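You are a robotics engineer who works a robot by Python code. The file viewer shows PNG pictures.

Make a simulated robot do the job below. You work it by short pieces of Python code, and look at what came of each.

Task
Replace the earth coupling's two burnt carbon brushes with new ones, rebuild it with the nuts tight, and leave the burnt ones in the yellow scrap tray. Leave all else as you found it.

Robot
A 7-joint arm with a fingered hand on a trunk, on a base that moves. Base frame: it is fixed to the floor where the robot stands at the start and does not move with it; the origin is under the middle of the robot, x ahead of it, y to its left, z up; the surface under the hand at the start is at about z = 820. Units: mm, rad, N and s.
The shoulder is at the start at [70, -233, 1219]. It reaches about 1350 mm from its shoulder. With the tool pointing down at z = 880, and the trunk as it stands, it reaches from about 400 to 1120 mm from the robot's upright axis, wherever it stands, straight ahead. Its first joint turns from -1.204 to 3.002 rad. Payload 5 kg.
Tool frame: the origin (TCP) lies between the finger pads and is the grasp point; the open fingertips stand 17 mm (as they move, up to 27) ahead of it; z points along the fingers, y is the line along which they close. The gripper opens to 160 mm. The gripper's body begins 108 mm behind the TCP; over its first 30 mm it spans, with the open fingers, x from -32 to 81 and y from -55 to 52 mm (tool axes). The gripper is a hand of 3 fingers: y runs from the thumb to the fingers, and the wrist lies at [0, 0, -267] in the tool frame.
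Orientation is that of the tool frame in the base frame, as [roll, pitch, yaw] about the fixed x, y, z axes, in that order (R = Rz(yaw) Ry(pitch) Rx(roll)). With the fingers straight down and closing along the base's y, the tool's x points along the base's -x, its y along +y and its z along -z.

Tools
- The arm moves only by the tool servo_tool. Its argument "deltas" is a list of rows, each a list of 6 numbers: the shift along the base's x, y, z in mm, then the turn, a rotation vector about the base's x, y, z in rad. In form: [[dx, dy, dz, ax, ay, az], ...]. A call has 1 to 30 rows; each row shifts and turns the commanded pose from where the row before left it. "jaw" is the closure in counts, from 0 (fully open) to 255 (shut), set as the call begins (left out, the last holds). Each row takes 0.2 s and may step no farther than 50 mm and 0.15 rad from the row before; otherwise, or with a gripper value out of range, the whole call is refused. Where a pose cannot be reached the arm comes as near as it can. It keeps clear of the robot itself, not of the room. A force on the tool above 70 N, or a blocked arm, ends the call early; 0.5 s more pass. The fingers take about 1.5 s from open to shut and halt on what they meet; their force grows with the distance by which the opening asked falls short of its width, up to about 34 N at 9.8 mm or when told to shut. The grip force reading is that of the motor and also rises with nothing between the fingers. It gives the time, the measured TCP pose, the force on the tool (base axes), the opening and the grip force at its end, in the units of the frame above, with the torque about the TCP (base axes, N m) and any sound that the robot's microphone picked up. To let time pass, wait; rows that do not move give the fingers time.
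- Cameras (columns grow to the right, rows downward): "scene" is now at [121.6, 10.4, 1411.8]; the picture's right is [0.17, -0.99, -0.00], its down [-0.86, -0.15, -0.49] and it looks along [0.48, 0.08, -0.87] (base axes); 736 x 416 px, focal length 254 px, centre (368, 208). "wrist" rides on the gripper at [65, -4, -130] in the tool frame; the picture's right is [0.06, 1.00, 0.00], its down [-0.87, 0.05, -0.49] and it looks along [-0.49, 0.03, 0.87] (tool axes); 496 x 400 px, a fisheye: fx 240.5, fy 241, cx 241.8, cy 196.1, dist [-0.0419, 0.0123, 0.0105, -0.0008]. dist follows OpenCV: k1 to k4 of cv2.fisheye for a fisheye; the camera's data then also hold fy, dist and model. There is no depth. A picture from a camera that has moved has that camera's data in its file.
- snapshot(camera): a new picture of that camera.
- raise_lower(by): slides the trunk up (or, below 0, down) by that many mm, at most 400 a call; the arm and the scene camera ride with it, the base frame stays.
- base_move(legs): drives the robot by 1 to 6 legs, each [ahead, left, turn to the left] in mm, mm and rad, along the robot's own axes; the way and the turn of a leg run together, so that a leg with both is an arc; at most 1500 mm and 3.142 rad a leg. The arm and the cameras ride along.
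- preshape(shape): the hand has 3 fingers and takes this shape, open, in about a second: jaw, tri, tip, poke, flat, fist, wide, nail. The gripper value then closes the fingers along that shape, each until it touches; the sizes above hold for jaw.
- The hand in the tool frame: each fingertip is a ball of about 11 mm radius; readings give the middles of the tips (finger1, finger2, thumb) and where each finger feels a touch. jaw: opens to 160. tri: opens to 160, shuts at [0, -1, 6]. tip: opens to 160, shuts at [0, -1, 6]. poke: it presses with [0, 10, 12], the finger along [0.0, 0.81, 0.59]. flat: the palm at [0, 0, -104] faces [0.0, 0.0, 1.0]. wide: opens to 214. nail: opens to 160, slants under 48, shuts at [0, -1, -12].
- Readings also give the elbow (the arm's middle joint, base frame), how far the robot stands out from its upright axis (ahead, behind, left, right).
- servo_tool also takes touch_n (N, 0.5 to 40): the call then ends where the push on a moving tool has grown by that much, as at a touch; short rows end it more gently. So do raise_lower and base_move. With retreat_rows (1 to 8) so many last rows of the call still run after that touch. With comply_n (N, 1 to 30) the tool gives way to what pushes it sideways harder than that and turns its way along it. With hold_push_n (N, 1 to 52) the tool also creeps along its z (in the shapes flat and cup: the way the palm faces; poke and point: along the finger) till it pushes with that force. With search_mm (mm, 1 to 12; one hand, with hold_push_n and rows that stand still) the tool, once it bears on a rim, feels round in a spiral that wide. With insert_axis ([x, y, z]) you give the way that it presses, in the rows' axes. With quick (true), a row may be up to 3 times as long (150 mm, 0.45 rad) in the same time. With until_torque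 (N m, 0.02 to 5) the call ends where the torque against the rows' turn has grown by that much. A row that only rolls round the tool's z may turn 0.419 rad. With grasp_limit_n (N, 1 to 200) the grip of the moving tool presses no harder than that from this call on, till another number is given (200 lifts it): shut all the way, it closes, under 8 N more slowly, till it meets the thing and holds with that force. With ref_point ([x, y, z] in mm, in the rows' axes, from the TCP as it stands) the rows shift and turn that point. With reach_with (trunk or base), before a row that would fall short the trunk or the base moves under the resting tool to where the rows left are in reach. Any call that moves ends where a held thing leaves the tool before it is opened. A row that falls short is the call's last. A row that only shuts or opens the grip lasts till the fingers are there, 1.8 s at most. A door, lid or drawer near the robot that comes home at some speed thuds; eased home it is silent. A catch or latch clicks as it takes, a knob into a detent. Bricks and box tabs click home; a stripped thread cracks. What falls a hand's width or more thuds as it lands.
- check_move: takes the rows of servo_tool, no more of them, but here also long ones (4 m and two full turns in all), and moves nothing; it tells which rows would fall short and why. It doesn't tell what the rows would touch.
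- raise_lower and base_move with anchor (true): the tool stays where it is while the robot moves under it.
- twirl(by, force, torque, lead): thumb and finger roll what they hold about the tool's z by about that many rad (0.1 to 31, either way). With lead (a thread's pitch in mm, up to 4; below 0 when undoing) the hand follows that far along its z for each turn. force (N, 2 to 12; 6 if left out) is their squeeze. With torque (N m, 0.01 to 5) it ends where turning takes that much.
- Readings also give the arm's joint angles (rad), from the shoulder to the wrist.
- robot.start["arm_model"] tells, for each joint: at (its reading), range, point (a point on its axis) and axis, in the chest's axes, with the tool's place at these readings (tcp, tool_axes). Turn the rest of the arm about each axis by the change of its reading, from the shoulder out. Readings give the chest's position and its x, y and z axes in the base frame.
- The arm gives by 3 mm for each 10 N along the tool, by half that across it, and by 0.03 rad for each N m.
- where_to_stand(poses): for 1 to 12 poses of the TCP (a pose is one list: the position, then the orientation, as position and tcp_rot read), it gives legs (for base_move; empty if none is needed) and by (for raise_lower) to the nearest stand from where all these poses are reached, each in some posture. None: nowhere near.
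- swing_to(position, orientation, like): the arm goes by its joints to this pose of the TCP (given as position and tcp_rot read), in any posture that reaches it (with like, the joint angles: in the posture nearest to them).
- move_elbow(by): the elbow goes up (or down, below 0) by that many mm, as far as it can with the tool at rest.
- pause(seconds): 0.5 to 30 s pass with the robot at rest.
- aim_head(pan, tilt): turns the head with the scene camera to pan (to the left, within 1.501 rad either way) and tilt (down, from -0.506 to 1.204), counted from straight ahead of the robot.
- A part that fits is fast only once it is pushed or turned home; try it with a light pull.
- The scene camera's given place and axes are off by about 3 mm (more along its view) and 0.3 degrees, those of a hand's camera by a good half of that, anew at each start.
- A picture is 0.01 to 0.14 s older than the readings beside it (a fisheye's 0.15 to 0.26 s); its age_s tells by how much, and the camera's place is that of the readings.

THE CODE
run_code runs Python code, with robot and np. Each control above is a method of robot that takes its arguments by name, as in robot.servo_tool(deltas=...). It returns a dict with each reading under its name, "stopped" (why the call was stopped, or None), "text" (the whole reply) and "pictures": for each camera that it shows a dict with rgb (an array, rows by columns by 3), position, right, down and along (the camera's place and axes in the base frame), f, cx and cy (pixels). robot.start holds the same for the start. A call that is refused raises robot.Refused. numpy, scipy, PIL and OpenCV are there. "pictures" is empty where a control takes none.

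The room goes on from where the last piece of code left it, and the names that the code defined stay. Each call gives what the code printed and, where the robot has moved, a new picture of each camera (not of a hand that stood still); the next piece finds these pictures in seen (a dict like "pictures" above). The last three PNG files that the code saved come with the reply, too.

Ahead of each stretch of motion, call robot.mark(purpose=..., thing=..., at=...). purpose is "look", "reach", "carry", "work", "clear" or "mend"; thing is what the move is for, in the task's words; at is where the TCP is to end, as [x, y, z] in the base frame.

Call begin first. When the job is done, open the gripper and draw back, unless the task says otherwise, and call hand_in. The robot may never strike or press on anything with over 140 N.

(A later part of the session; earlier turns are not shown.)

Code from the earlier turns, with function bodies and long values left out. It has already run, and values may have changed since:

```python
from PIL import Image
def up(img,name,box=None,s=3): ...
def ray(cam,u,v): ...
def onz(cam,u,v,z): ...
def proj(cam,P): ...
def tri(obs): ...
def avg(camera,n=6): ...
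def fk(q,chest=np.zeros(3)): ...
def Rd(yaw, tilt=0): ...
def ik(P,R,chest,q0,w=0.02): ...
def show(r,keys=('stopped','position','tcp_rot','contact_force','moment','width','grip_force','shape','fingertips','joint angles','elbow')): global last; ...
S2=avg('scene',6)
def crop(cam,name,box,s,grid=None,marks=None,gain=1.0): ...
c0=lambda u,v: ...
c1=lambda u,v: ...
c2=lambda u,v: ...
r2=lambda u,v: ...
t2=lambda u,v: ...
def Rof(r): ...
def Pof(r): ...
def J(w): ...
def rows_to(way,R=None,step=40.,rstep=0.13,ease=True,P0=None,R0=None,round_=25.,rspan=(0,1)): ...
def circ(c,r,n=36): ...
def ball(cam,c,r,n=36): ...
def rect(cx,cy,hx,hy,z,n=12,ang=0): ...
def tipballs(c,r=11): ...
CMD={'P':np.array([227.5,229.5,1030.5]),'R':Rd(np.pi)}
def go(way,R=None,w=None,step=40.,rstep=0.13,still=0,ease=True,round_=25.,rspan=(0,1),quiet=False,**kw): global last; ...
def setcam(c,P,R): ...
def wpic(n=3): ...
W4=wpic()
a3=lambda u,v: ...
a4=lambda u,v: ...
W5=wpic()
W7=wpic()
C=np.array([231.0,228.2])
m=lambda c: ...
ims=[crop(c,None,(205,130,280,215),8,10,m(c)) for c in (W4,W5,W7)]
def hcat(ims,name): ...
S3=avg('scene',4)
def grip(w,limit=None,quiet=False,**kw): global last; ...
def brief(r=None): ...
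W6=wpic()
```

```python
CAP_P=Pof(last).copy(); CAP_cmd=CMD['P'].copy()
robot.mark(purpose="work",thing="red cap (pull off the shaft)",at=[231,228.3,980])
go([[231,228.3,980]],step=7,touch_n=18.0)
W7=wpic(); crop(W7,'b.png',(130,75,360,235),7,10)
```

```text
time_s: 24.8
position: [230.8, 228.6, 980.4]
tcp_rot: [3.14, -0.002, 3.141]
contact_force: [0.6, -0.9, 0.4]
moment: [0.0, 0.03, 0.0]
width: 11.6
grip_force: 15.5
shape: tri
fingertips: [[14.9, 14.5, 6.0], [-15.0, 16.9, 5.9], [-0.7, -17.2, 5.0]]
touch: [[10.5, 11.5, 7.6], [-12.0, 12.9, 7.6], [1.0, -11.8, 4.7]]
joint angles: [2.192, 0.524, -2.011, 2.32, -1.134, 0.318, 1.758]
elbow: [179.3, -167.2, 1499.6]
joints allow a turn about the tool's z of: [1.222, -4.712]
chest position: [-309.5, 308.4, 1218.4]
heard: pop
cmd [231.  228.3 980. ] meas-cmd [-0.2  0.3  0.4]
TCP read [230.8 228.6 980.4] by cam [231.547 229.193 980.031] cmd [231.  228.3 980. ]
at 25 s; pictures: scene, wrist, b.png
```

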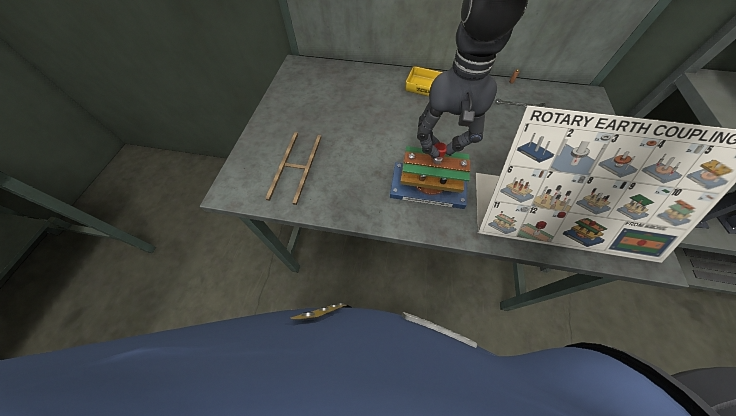

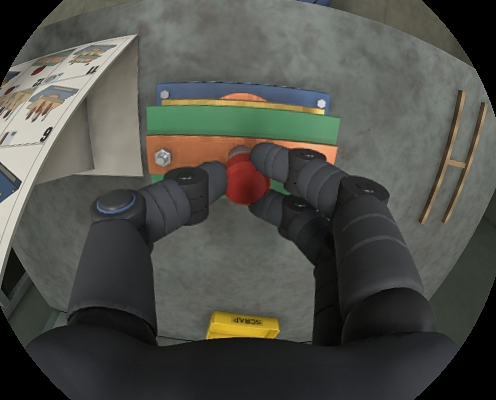

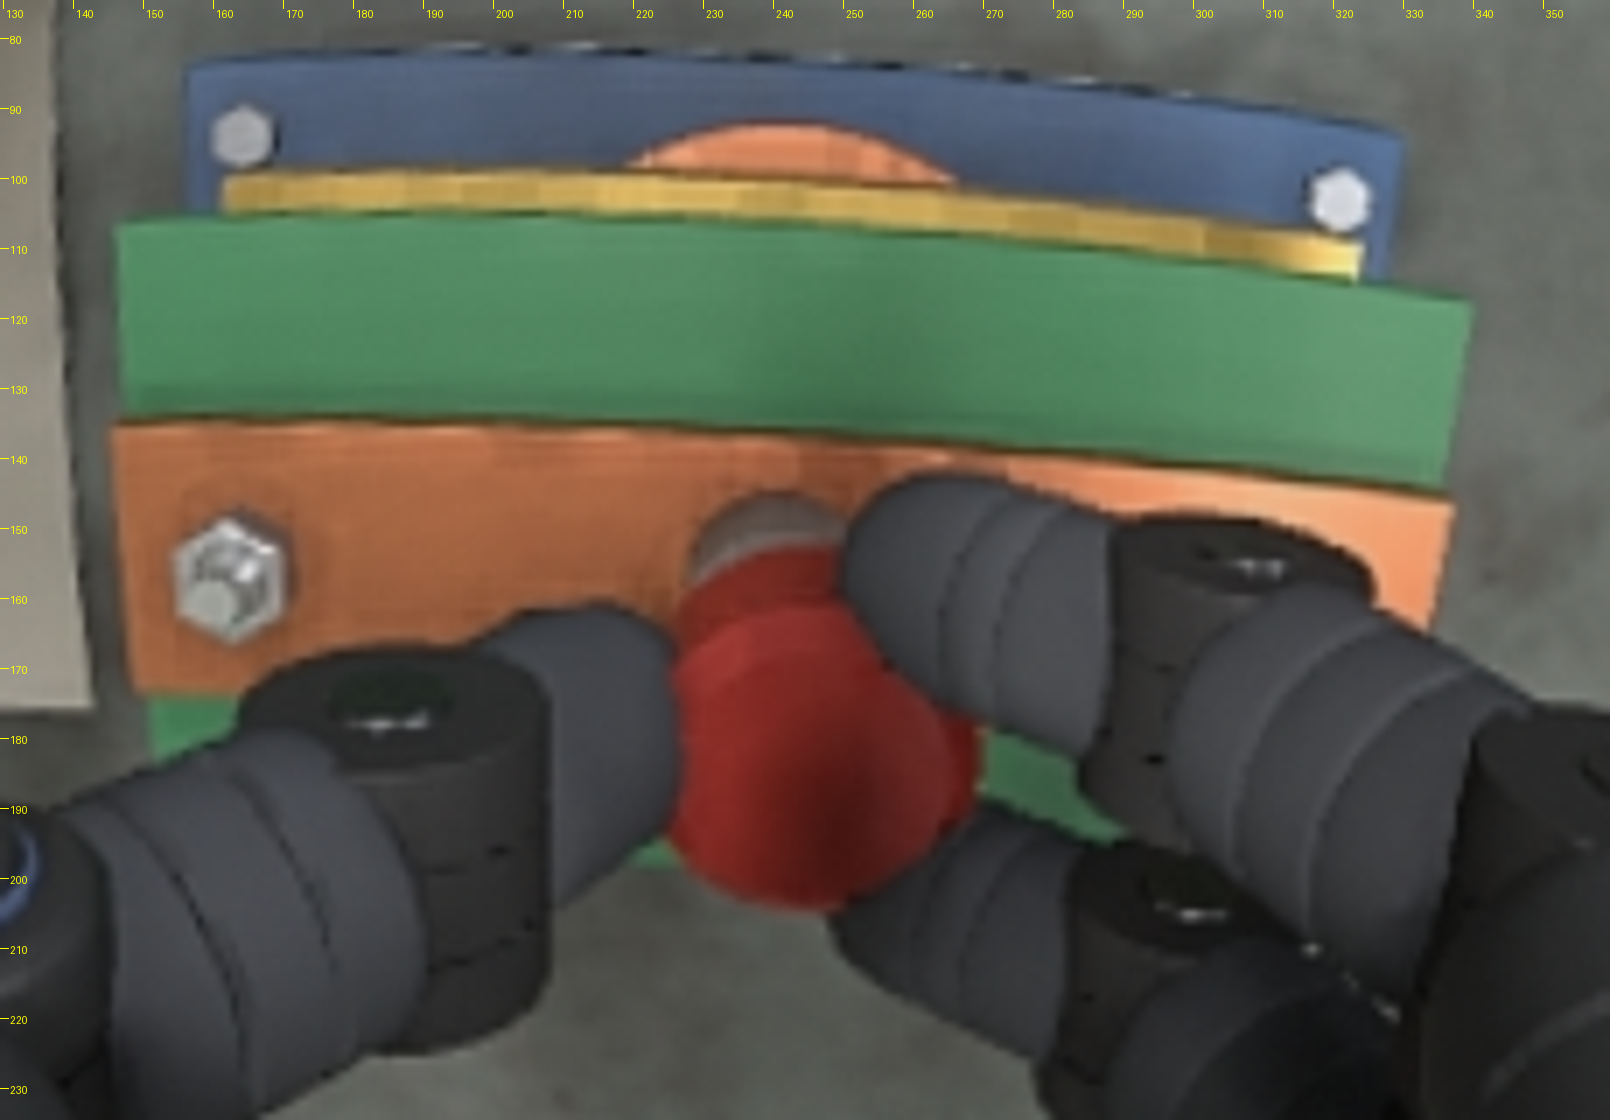

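```python
robot.mark(purpose="carry",thing="red cap (set aside on the bench)",at=[330,450,839])
go([[300,400,980],[330,450,930],[330,450,850]],step=45,round_=50,quiet=True); brief()
go([[330,450,832]],step=3,ease=False,touch_n=1.5,quiet=True); brief()
W8=wpic(); crop(W8,'b.png',(170,120,320,240),8,10)
```

```text
t 27.3 P [330.7, 451.8, 850.9] rot [3.14, -0.002, 3.141] F [-0.3, -0.3, -0.8] M [-0.04, 0.01, 0.0] w 12.0 g 16.0 ['touch: [[11.3, 12.0, 8.3], [-11.1, 11.4, 6.2], [-0.1, -12.4, 5.0]]']
t 29.1 P [330.1, 451.1, 838.7] rot [3.14, -0.002, 3.141] F [0.5, -0.6, 0.7] M [-0.02, -0.05, -0.03] w 12.1 g 16.1 ['touch: [[11.1, 12.2, 8.0], [-12.1, 12.8, 5.4], [-1.6, -11.8, 5.1]]', "stopped in row 6: the force on the tool changed by as much as was asked; the commanded pose now lies on the row's line, as far along as the tool got"]
TCP read [330.1 451.1 838.7] by cam [330.471 450.514 838.84 ] cmd [330.1 451.1 838.7]
at 29 s; pictures: scene, wrist, b.png
```

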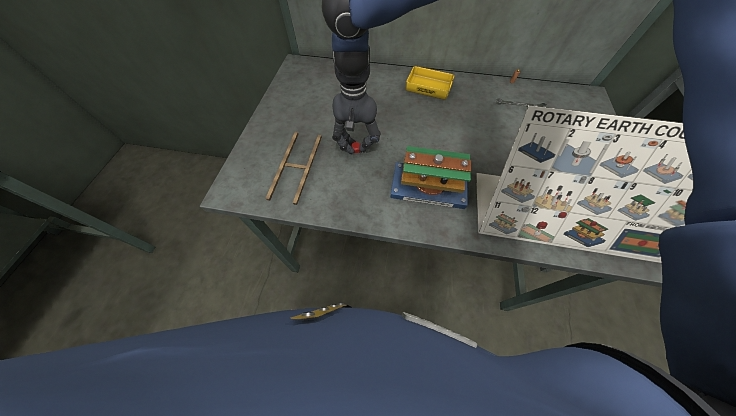

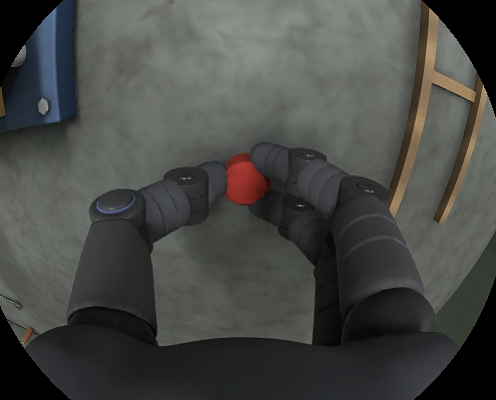

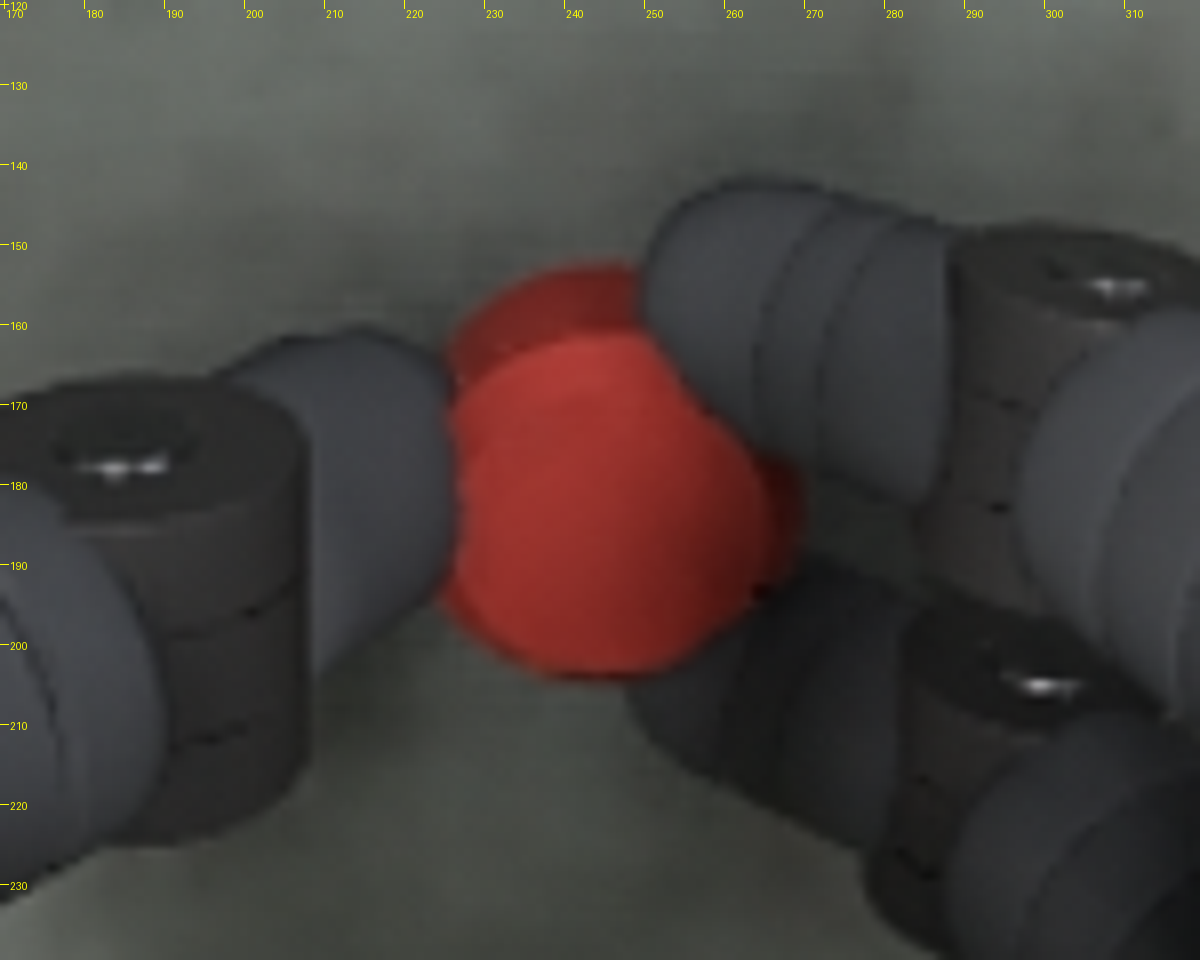

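```python
CAP_T=np.array([330.3,450.8,838.7])
robot.mark(purpose="clear",thing="red cap",at=[320,435,920])
grip(44,quiet=True); brief()
go([[330.3,450.8,880],[320,435,930]],step=35,quiet=True); brief()
W9=wpic(); crop(W9,'a.png',(0,0,496,400),3,20)
robot.mark(purpose="reach",thing="left nut",at=[231,290.2,925])
r=robot.preshape(shape='nail'); last=r; brief(); print(r['fingertips'])
go([[305,410,1000],[231,290.2,1000],[231,290.2,975]],w=26,step=40)
W10=wpic(); crop(W10,'b.png',(120,90,360,260),7,10,tipballs(W10)+[[231,290.2,937]])
```

```text
t 30.6 P [330.0, 451.1, 838.7] rot [3.14, -0.002, 3.141] F [0.6, -0.1, 0.5] M [-0.02, -0.02, 0.0] w 46.3 g 0.0 ['mean force: [0.08, 0.1, 0.83]', 'touch: [-, [-21.3, 33.3, 18.9], -]']
t 31.8 P [318.0, 434.8, 930.9] rot [3.14, -0.002, 3.141] F [-0.4, -1.0, 0.3] M [0.0, 0.03, -0.01] w 45.6 g 0.0 []
TCP read [318.  434.8 930.9] by cam [317.511 433.841 928.657] cmd [320. 435. 930.]
t 32.7 P [317.8, 434.7, 930.8] rot [3.14, -0.002, 3.141] F [0.7, -0.9, 0.3] M [0.0, 0.02, -0.02] w 150.2 g 0.0 []
[[15.2, 88.9, 7.0], [-15.1, 89.3, 7.4], [0.2, -90.1, 4.7]]
time_s: 34.8
position: [231.6, 290.5, 974.3]
tcp_rot: [3.14, -0.002, 3.141]
contact_force: [0.0, -1.3, 0.3]
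moment: [0.04, -0.01, -0.04]
width: 43.8
grip_force: 0.0
shape: nail
fingertips: [[14.9, 26.0, -11.7], [-15.1, 25.8, -12.4], [-0.6, -34.4, -11.2]]
joint angles: [2.154, 0.408, -1.958, 2.271, -1.126, 0.318, 1.838]
elbow: [207.8, -109.4, 1495.4]
joints allow a turn about the tool's z of: [1.047, -4.887]
chest position: [-308.6, 309.4, 1217.2]
cmd [231.  290.2 975. ] meas-cmd [ 0.6  0.3 -0.7]
TCP read [231.6 290.5 974.3] by cam [231.258 289.111 975.284] cmd [231.  290.2 975. ]
at 35 s; pictures: scene, wrist, a.png, b.png
```

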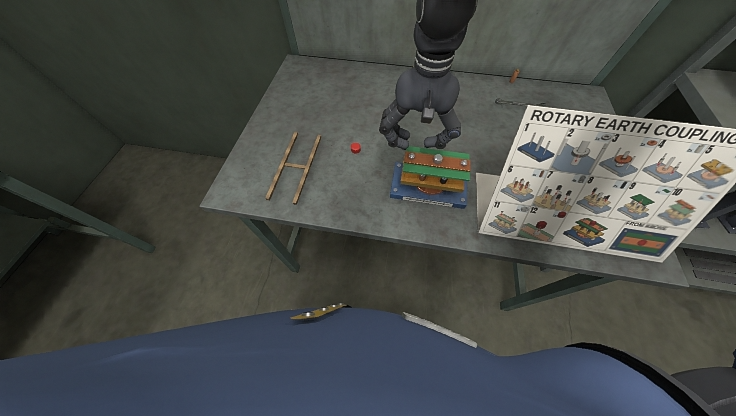

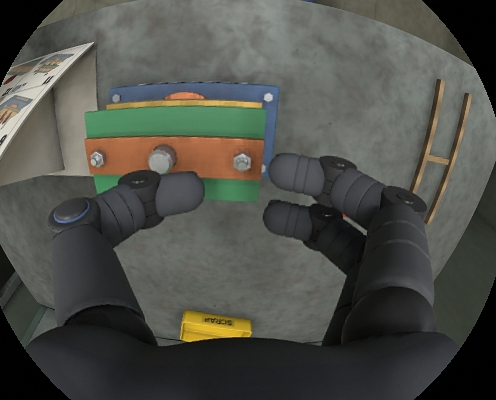

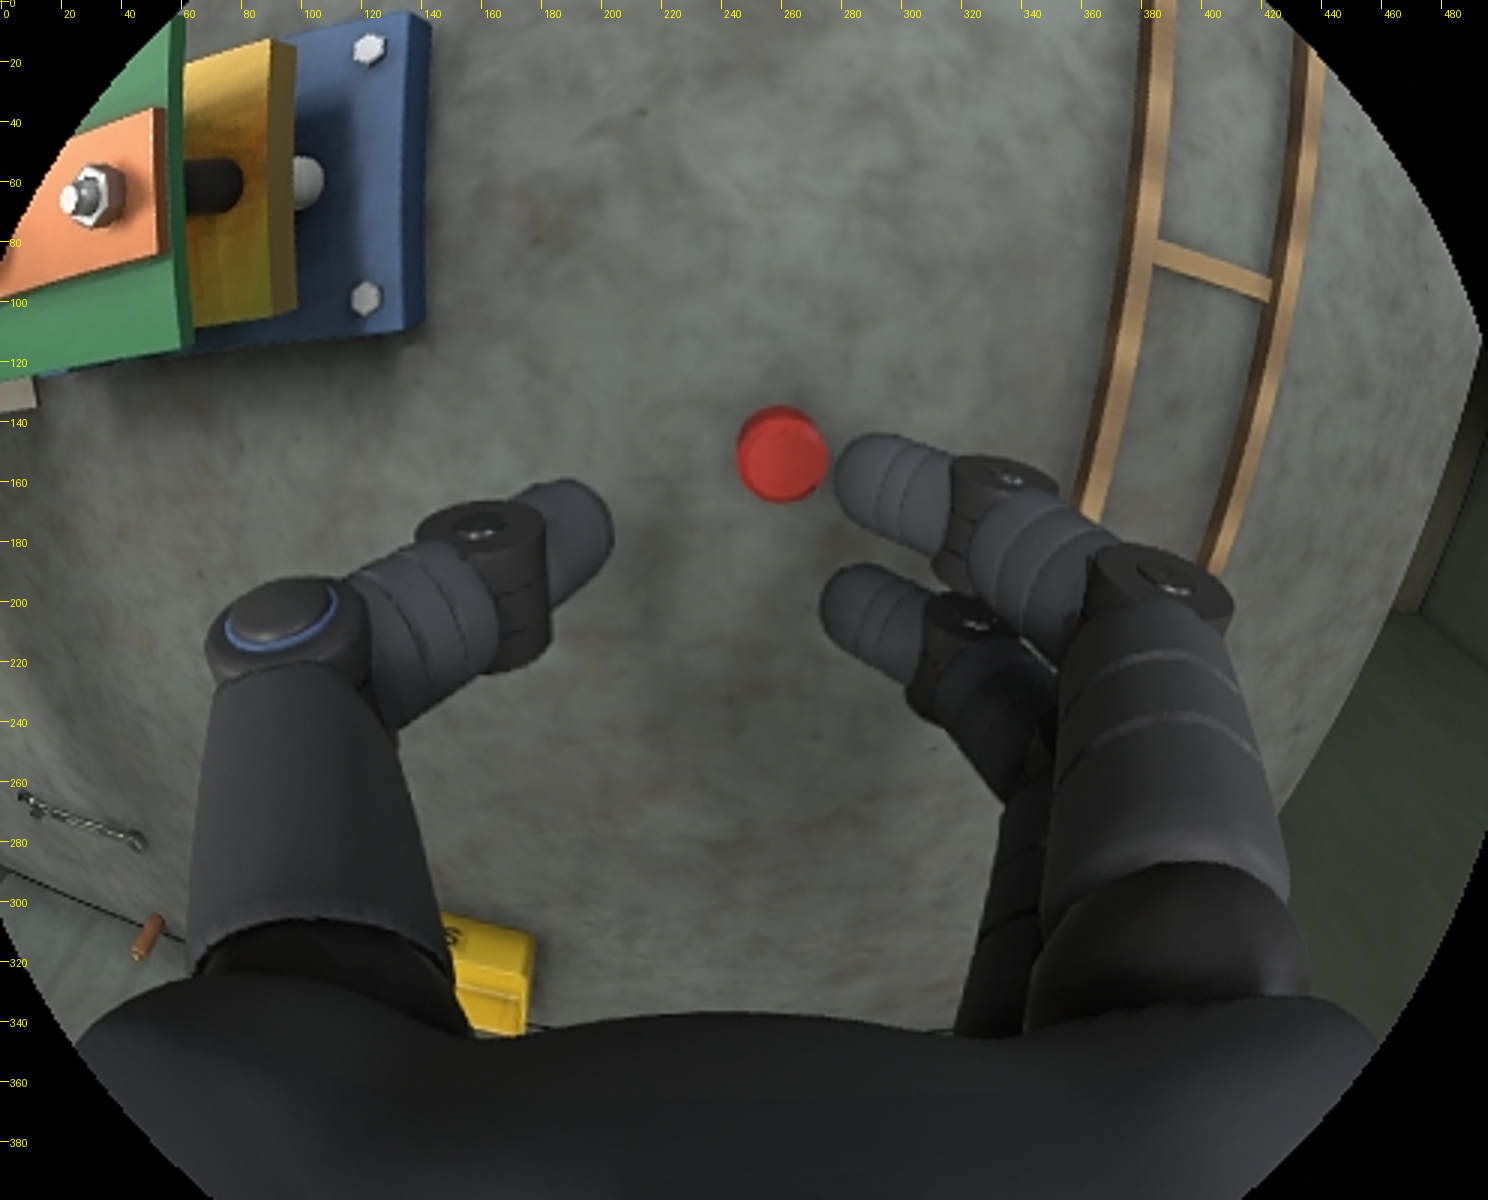

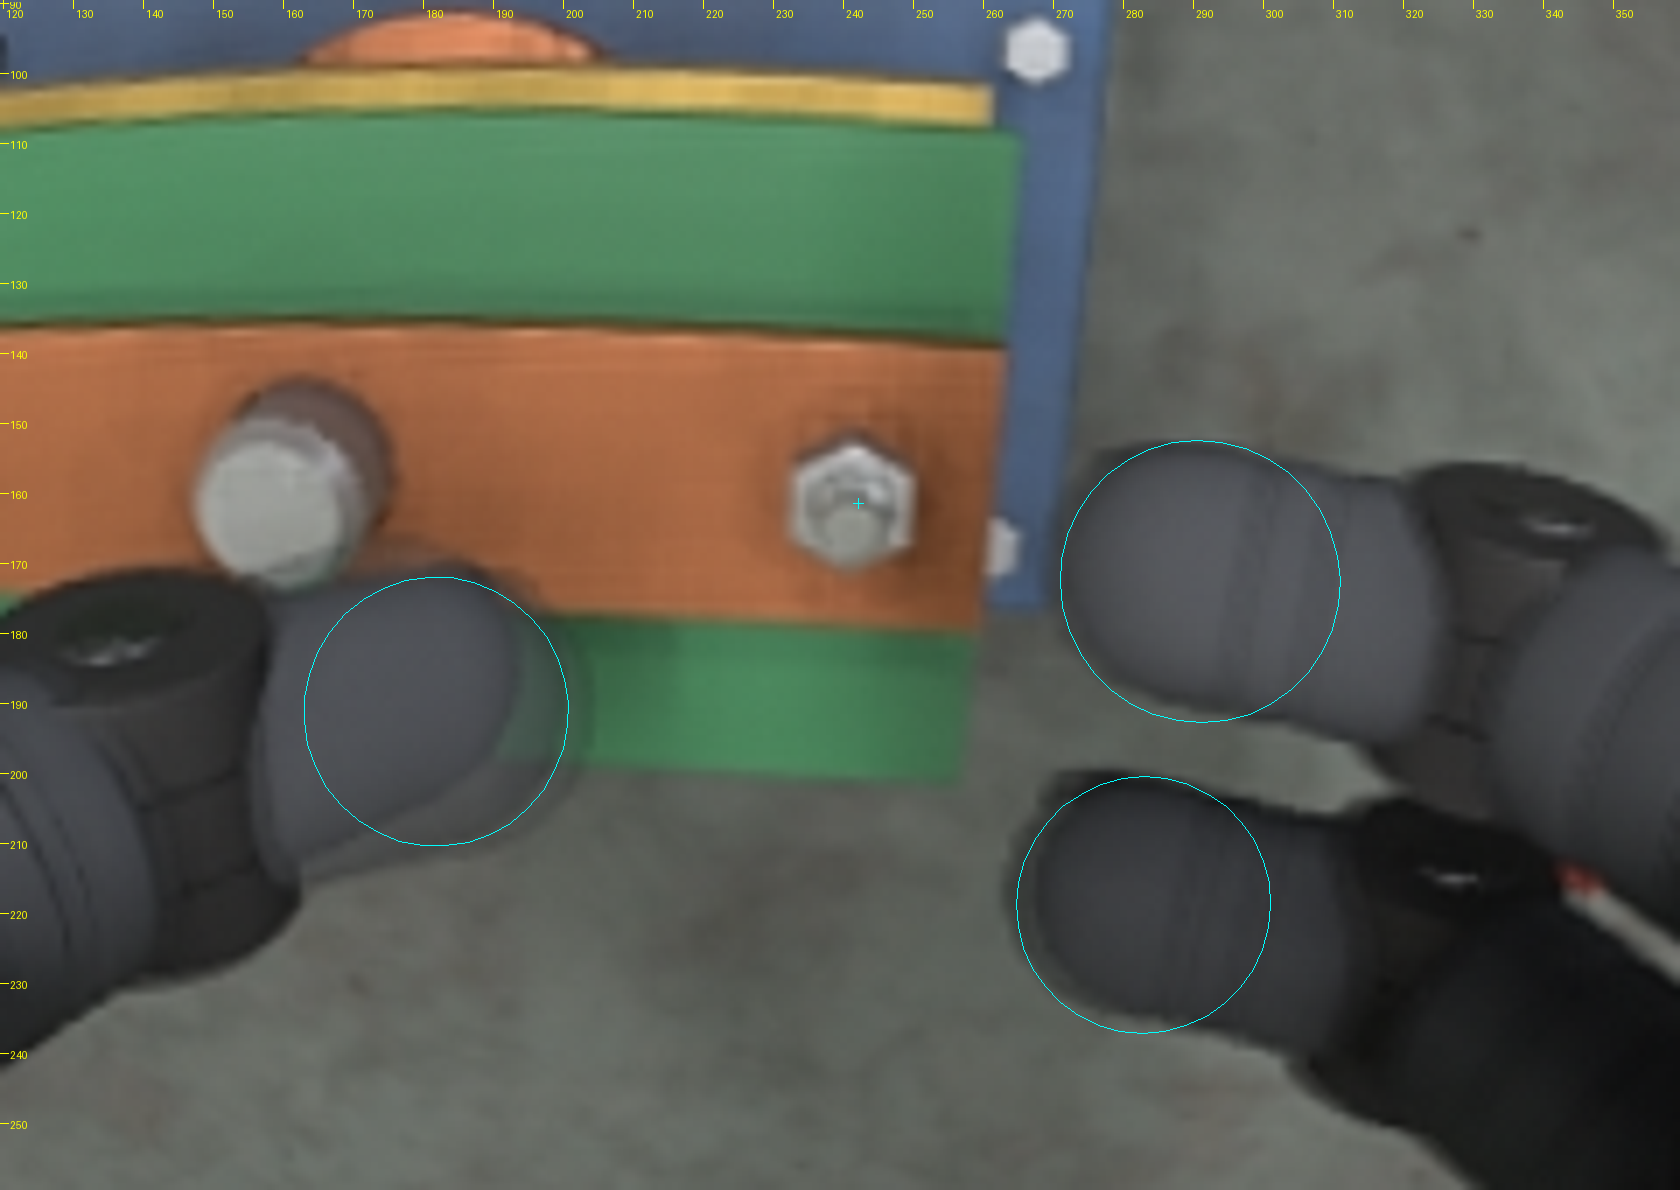

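```python
last=robot.pause(seconds=0.5); brief(); print(last['fingertips'])
W10=wpic(); crop(W10,'b.png',(120,90,360,260),7,10,tipballs(W10)+[[231,290.2,937]])
S3=avg('scene',4); crop(S3,'a.png',(365,85,485,205),10,10)
crop(W9,'c.png',(0,20,110,130),10,10)
```

```text
t 35.6 P [231.6, 290.4, 974.4] rot [3.14, -0.002, 3.141] F [-0.7, -0.9, 0.2] M [0.0, -0.03, 0.0] w 25.8 g 0.0 ['mean force: [0.23, -0.07, 0.11]']
[[15.2, 21.9, -12.4], [-15.1, 22.6, -11.7], [-0.1, -25.2, -13.5]]
TCP read [231.6 290.4 974.4] by cam [231.258 289.309 975.383] cmd [231.  290.2 975. ]
at 36 s; pictures: scene, wrist, b.png, a.png, c.png
```

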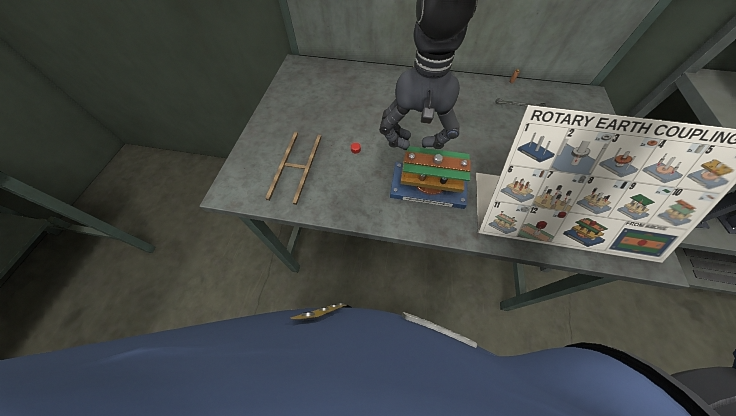

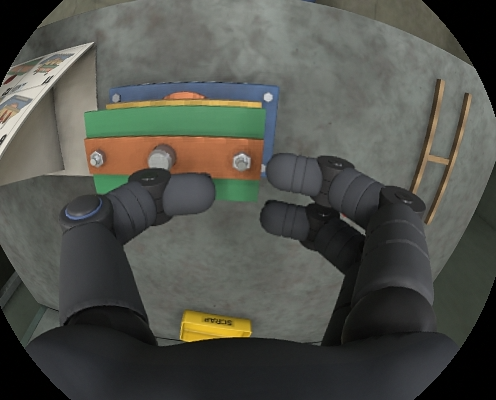

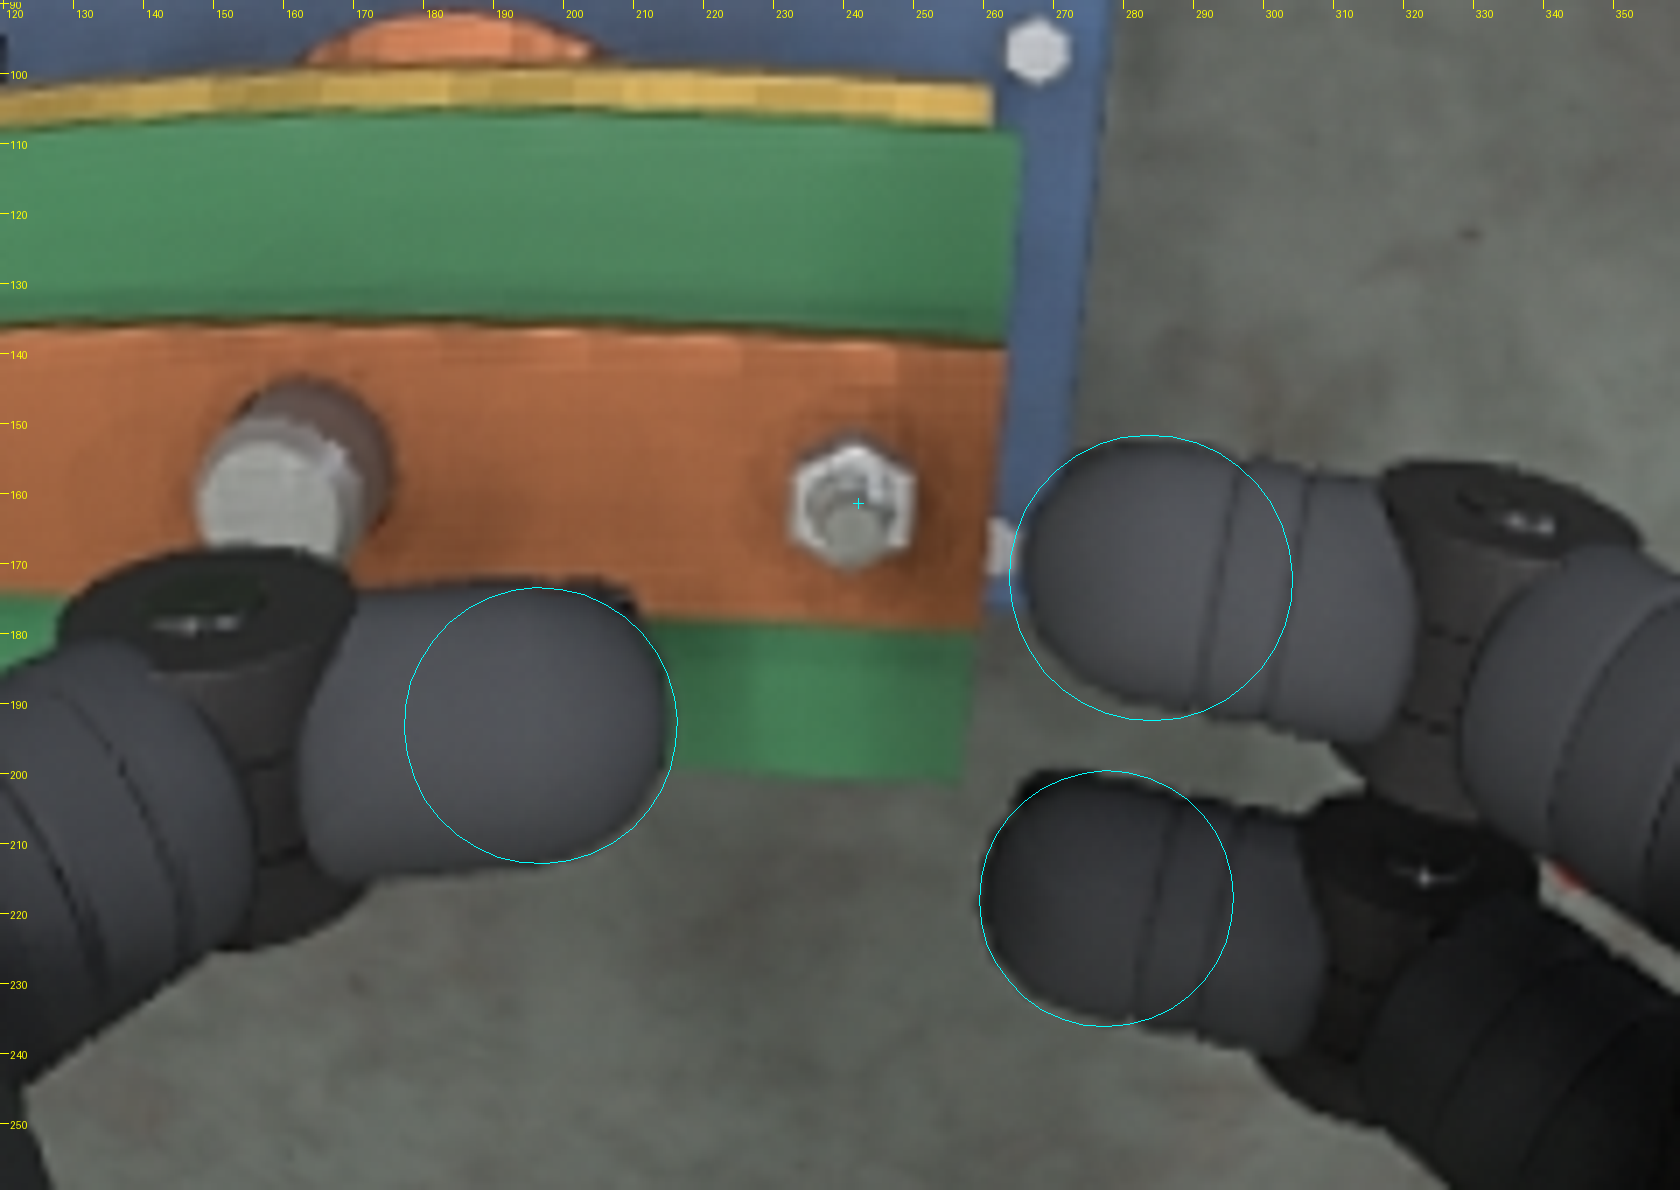

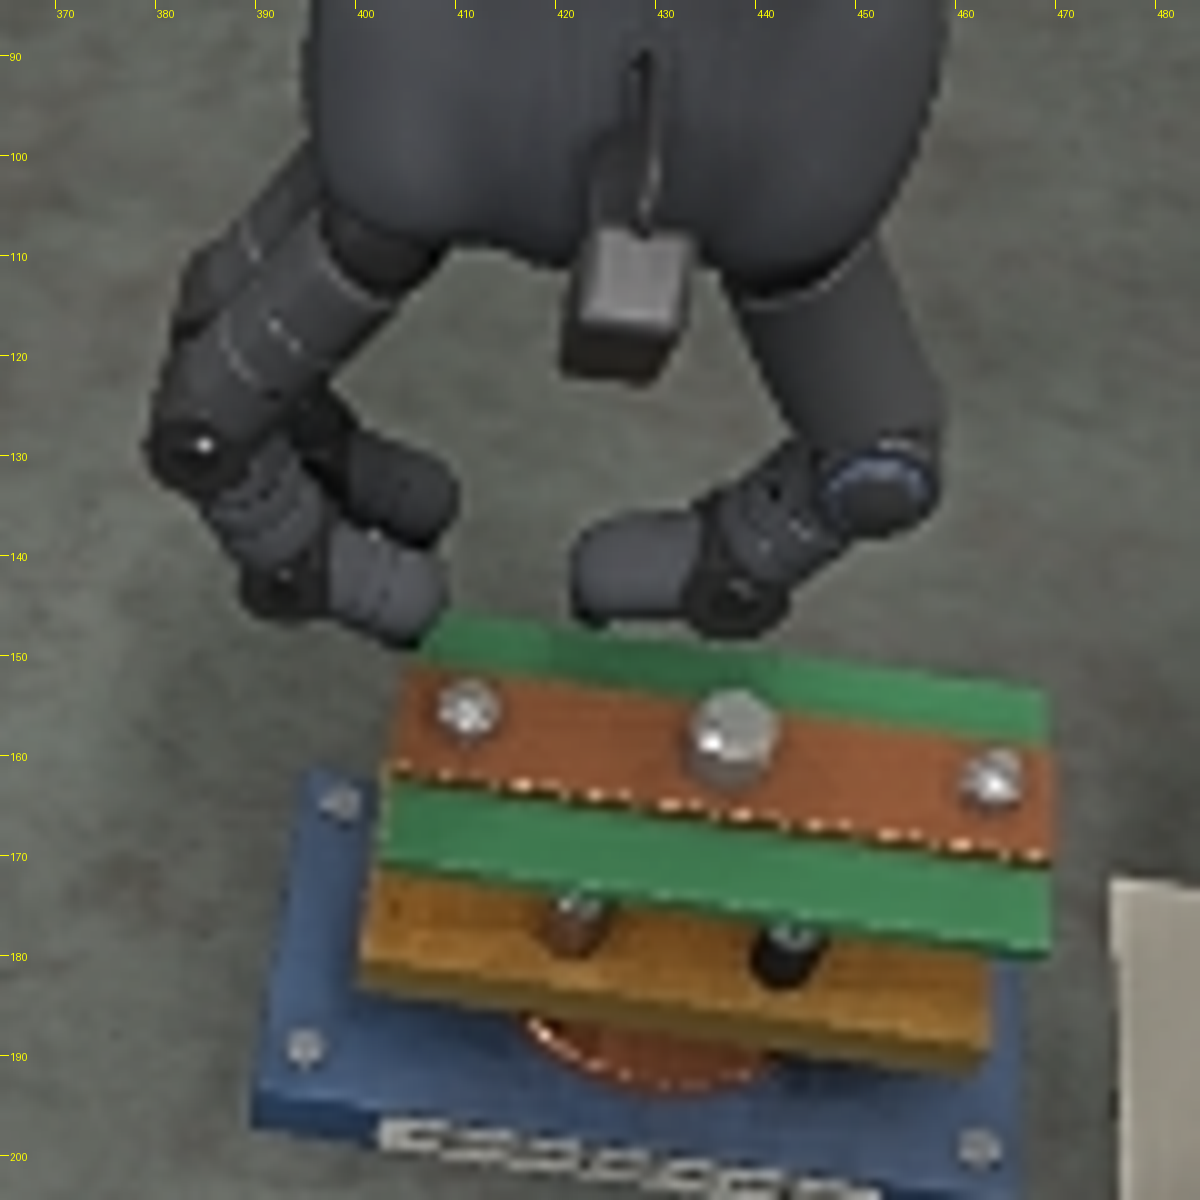

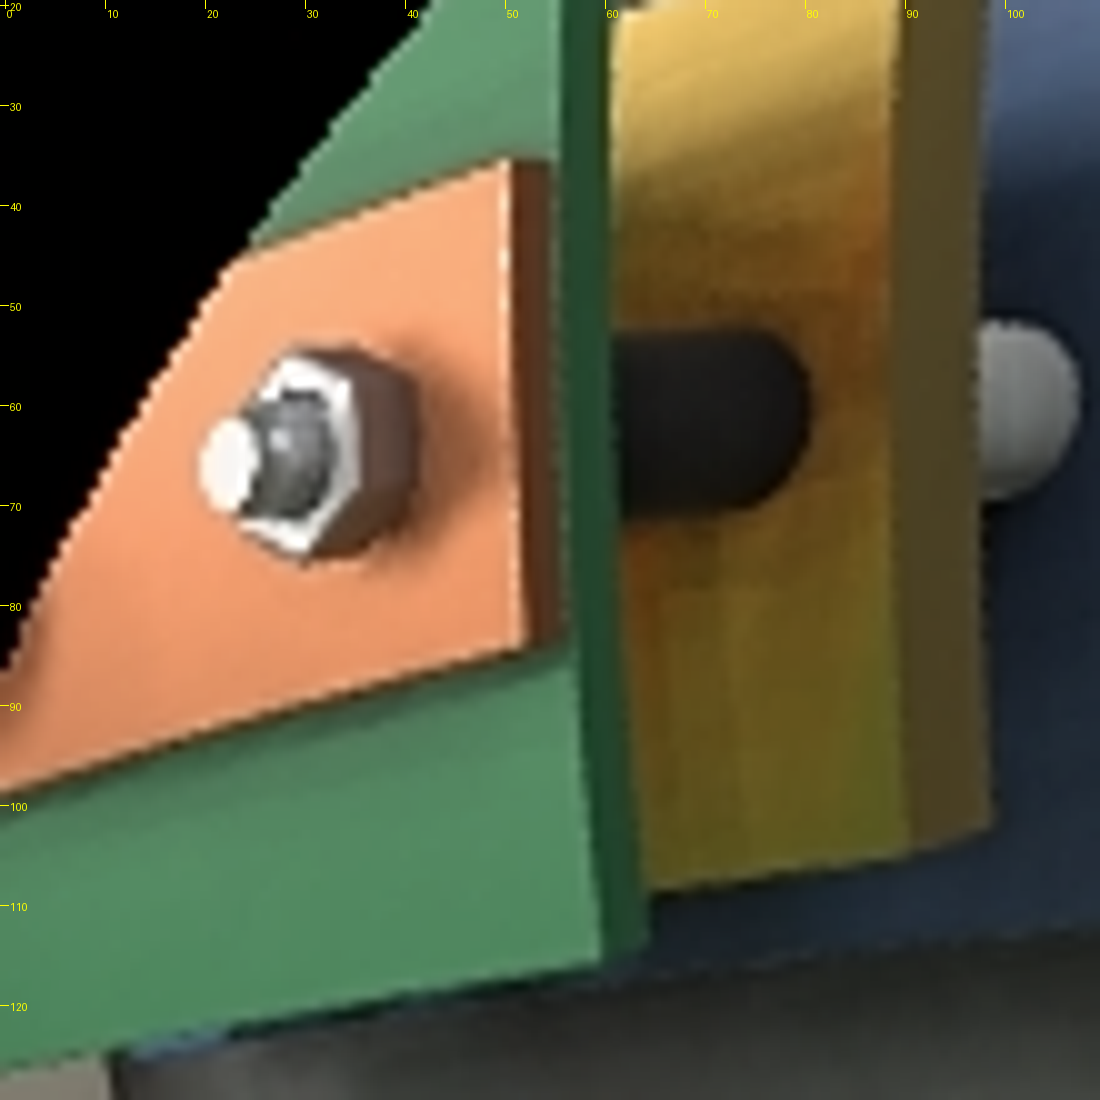

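```python
robot.mark(purpose="look",thing="how the fingertips would pinch the nut",at=[231,290.2,975])
grip(0,200)
W11=wpic(); crop(W11,'b.png',(160,130,320,250),9,10,tipballs(W11))
S3=avg('scene',4); crop(S3,'a.png',(375,105,465,165),14,10)
```

```text
time_s: 37.4
position: [231.7, 290.4, 974.4]
tcp_rot: [3.14, -0.002, 3.141]
contact_force: [-0.1, 0.2, 0.0]
mean force: [-0.07, 0.12, -0.09]
moment: [0.03, -0.02, -0.03]
width: 0.3
grip_force: 34.3
shape: nail
fingertips: [[14.8, 3.1, -13.1], [-15.1, 4.0, -14.1], [0.0, -7.3, -15.9]]
joint angles: [2.154, 0.408, -1.958, 2.271, -1.126, 0.318, 1.836]
elbow: [207.8, -109.4, 1495.4]
joints allow a turn about the tool's z of: [1.047, -4.887]
chest position: [-308.8, 309.2, 1217.2]
TCP read [231.7 290.4 974.4] by cam [231.258 289.313 975.383] cmd [231.  290.2 975. ]
at 39 s; pictures: scene, wrist, b.png, a.png
```

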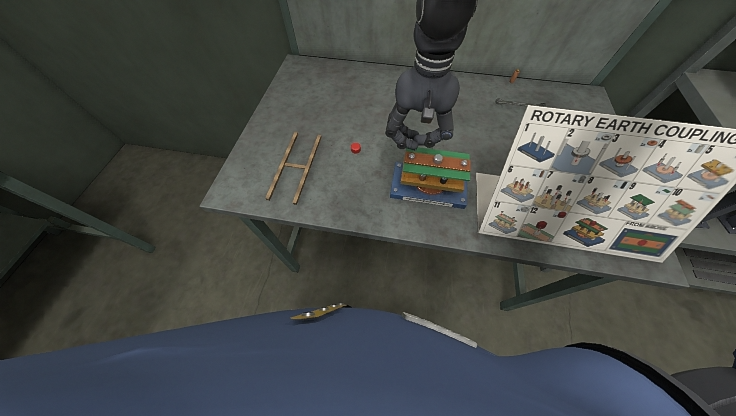

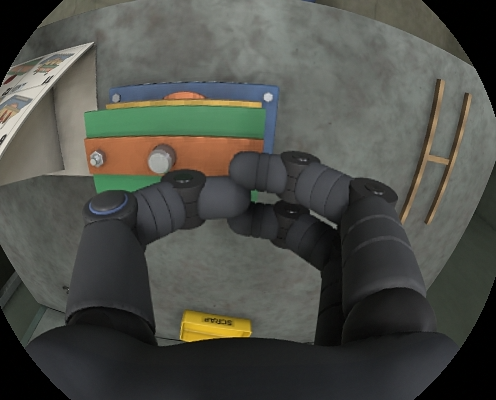

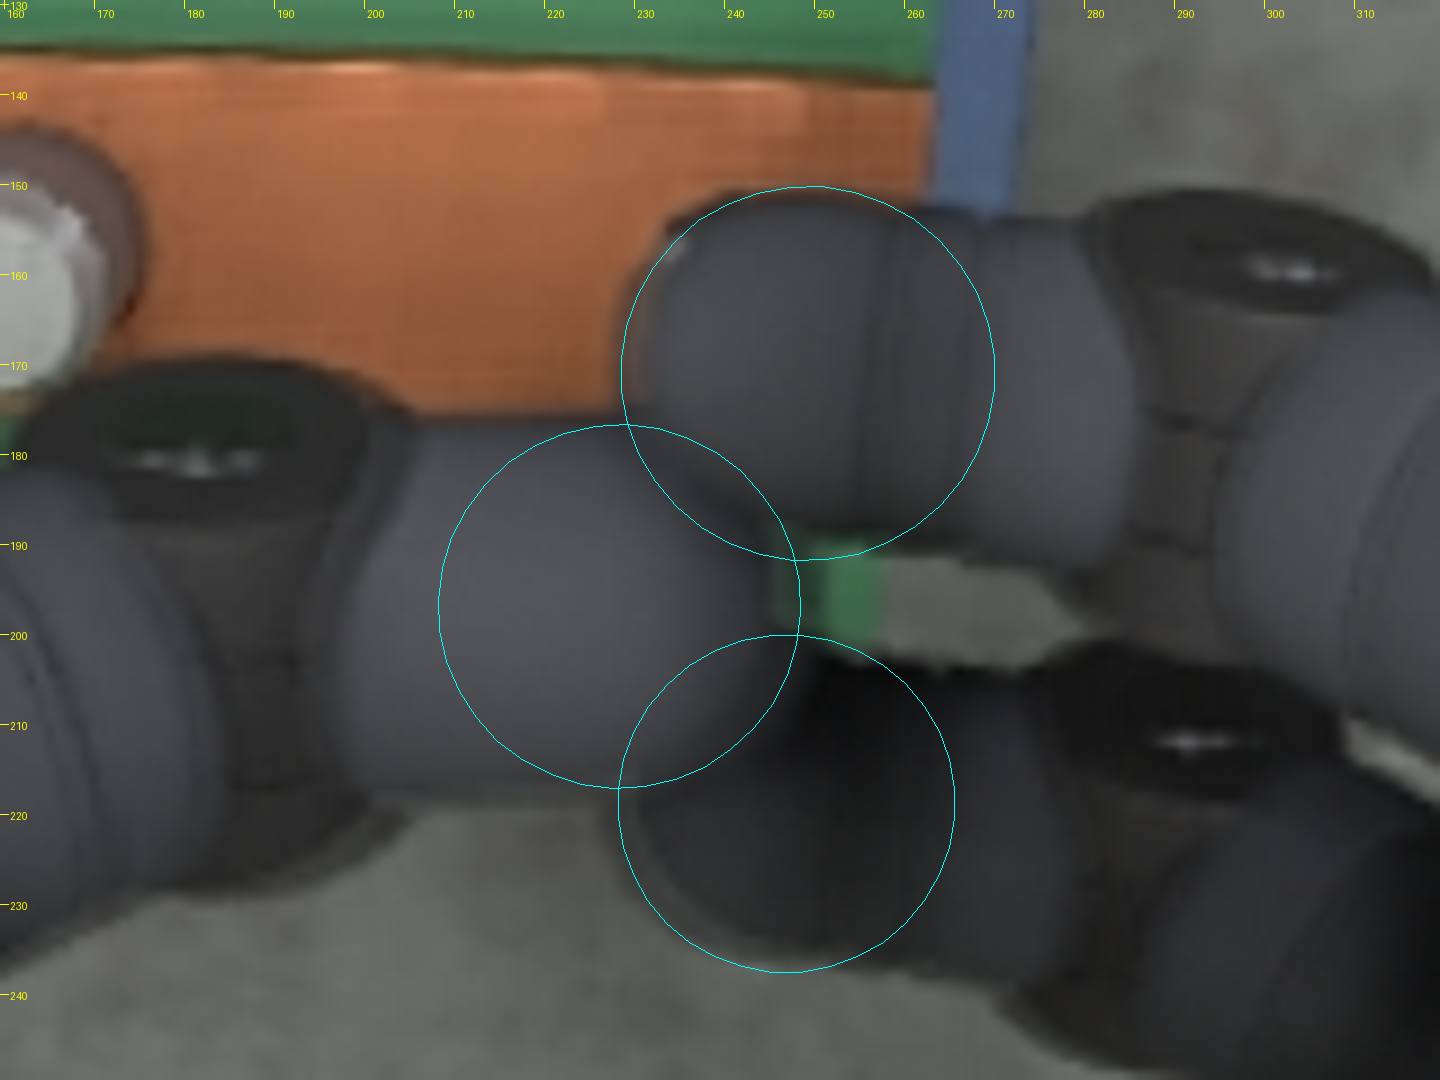

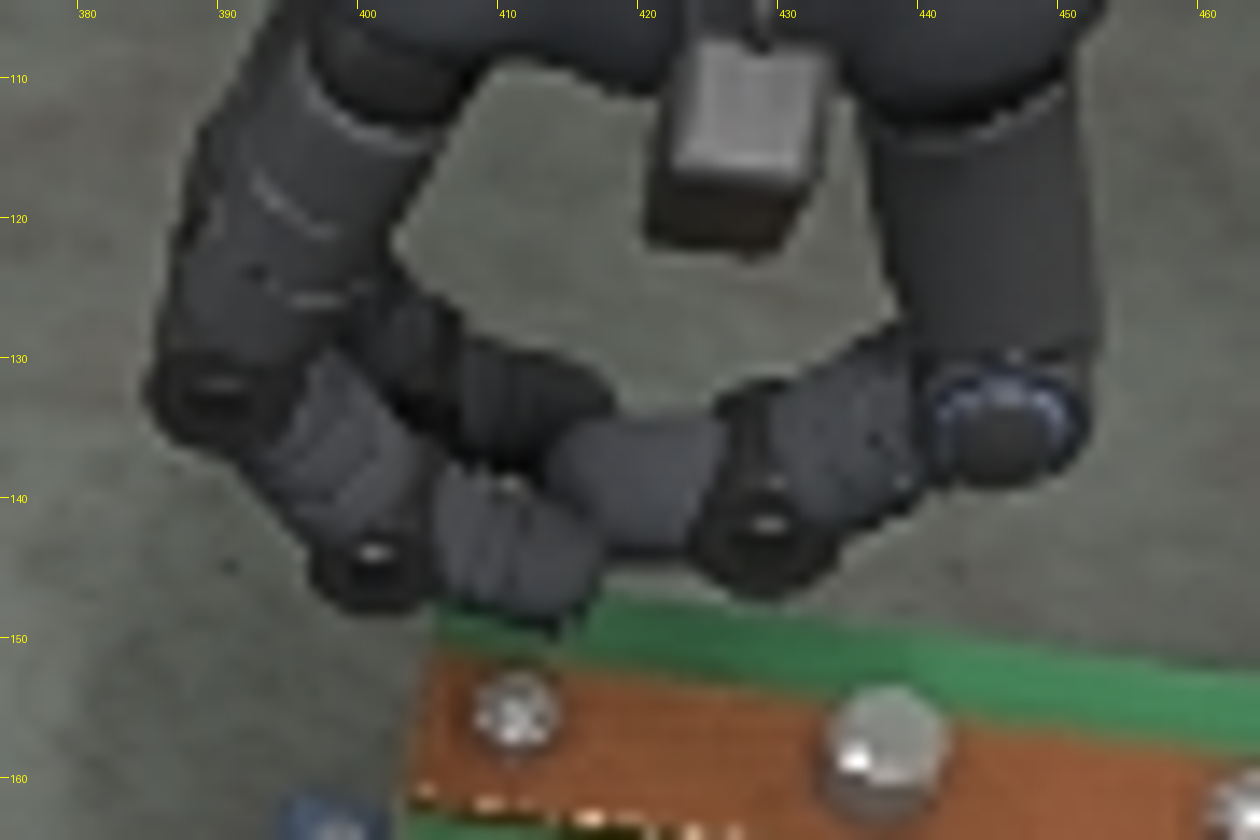

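```python
D=np.pi/180
NL=np.array([230.9,289.9]); 
def tcp_for(xy,yaw,z,off=(0,4.0)):
    R=Rd(yaw); o=R@np.array([off[0],off[1],0]); return np.array([xy[0]-o[0],xy[1]-o[1],z])
robot.mark(purpose="reach",thing="left nut",at=list(tcp_for(NL,240*D,948)))
go([tcp_for(NL,240*D,978)],Rd(240*D),w=60,rstep=0.3,quiet=True) if False else go([tcp_for(NL,240*D,978)],Rd(240*D),w=60,rstep=0.148,quiet=True); brief()
last=robot.preshape(shape='tip'); brief()
grip(22,quiet=True); brief()
go([tcp_for(NL,240*D,960)],step=10)
W12=wpic(); crop(W12,'b.png',(120,90,360,260),7,10,tipballs(W12)+[[*NL,937],[*NL,944]]+m(W12)[:2])
```

```text
t 40.9 P [232.6, 287.0, 977.4] rot [3.135, -0.002, -2.093] F [-0.7, 0.1, 0.2] M [0.04, 0.0, -0.05] w 59.9 g 0.1 []
t 41.8 P [232.7, 286.6, 977.4] rot [3.135, -0.003, -2.096] F [-0.6, -0.6, -0.2] M [0.0, -0.03, 0.02] w 160.2 g 0.0 []
t 44.7 P [232.8, 286.6, 977.4] rot [3.135, -0.003, -2.096] F [0.7, 0.7, 0.3] M [-0.03, -0.01, 0.01] w 21.0 g 0.1 ['mean force: [-0.14, -0.06, -0.02]']
time_s: 45.5
position: [235.8, 288.5, 959.4]
tcp_rot: [3.134, -0.003, -2.095]
contact_force: [0.2, 0.8, -0.4]
moment: [-0.01, 0.0, -0.02]
width: 21.0
grip_force: 0.1
shape: tip
fingertips: [[15.1, 20.8, 7.4], [-14.1, 20.3, 6.8], [0.1, -23.3, 4.6]]
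joint angles: [2.162, 0.394, -2.014, 2.267, -1.075, 0.297, 0.787]
elbow: [209.3, -99.8, 1503.8]
joints allow a turn about the tool's z of: [2.269, -3.84]
chest position: [-308.5, 309.2, 1217.3]
cmd [234.364 287.9   960.   ] meas-cmd [ 1.436  0.6   -0.6  ]
TCP read [235.8 288.5 959.4] by cam [234.044 287.398 958.43 ] cmd [234.364 287.9   960.   ]
at 46 s; pictures: scene, wrist, b.png
```

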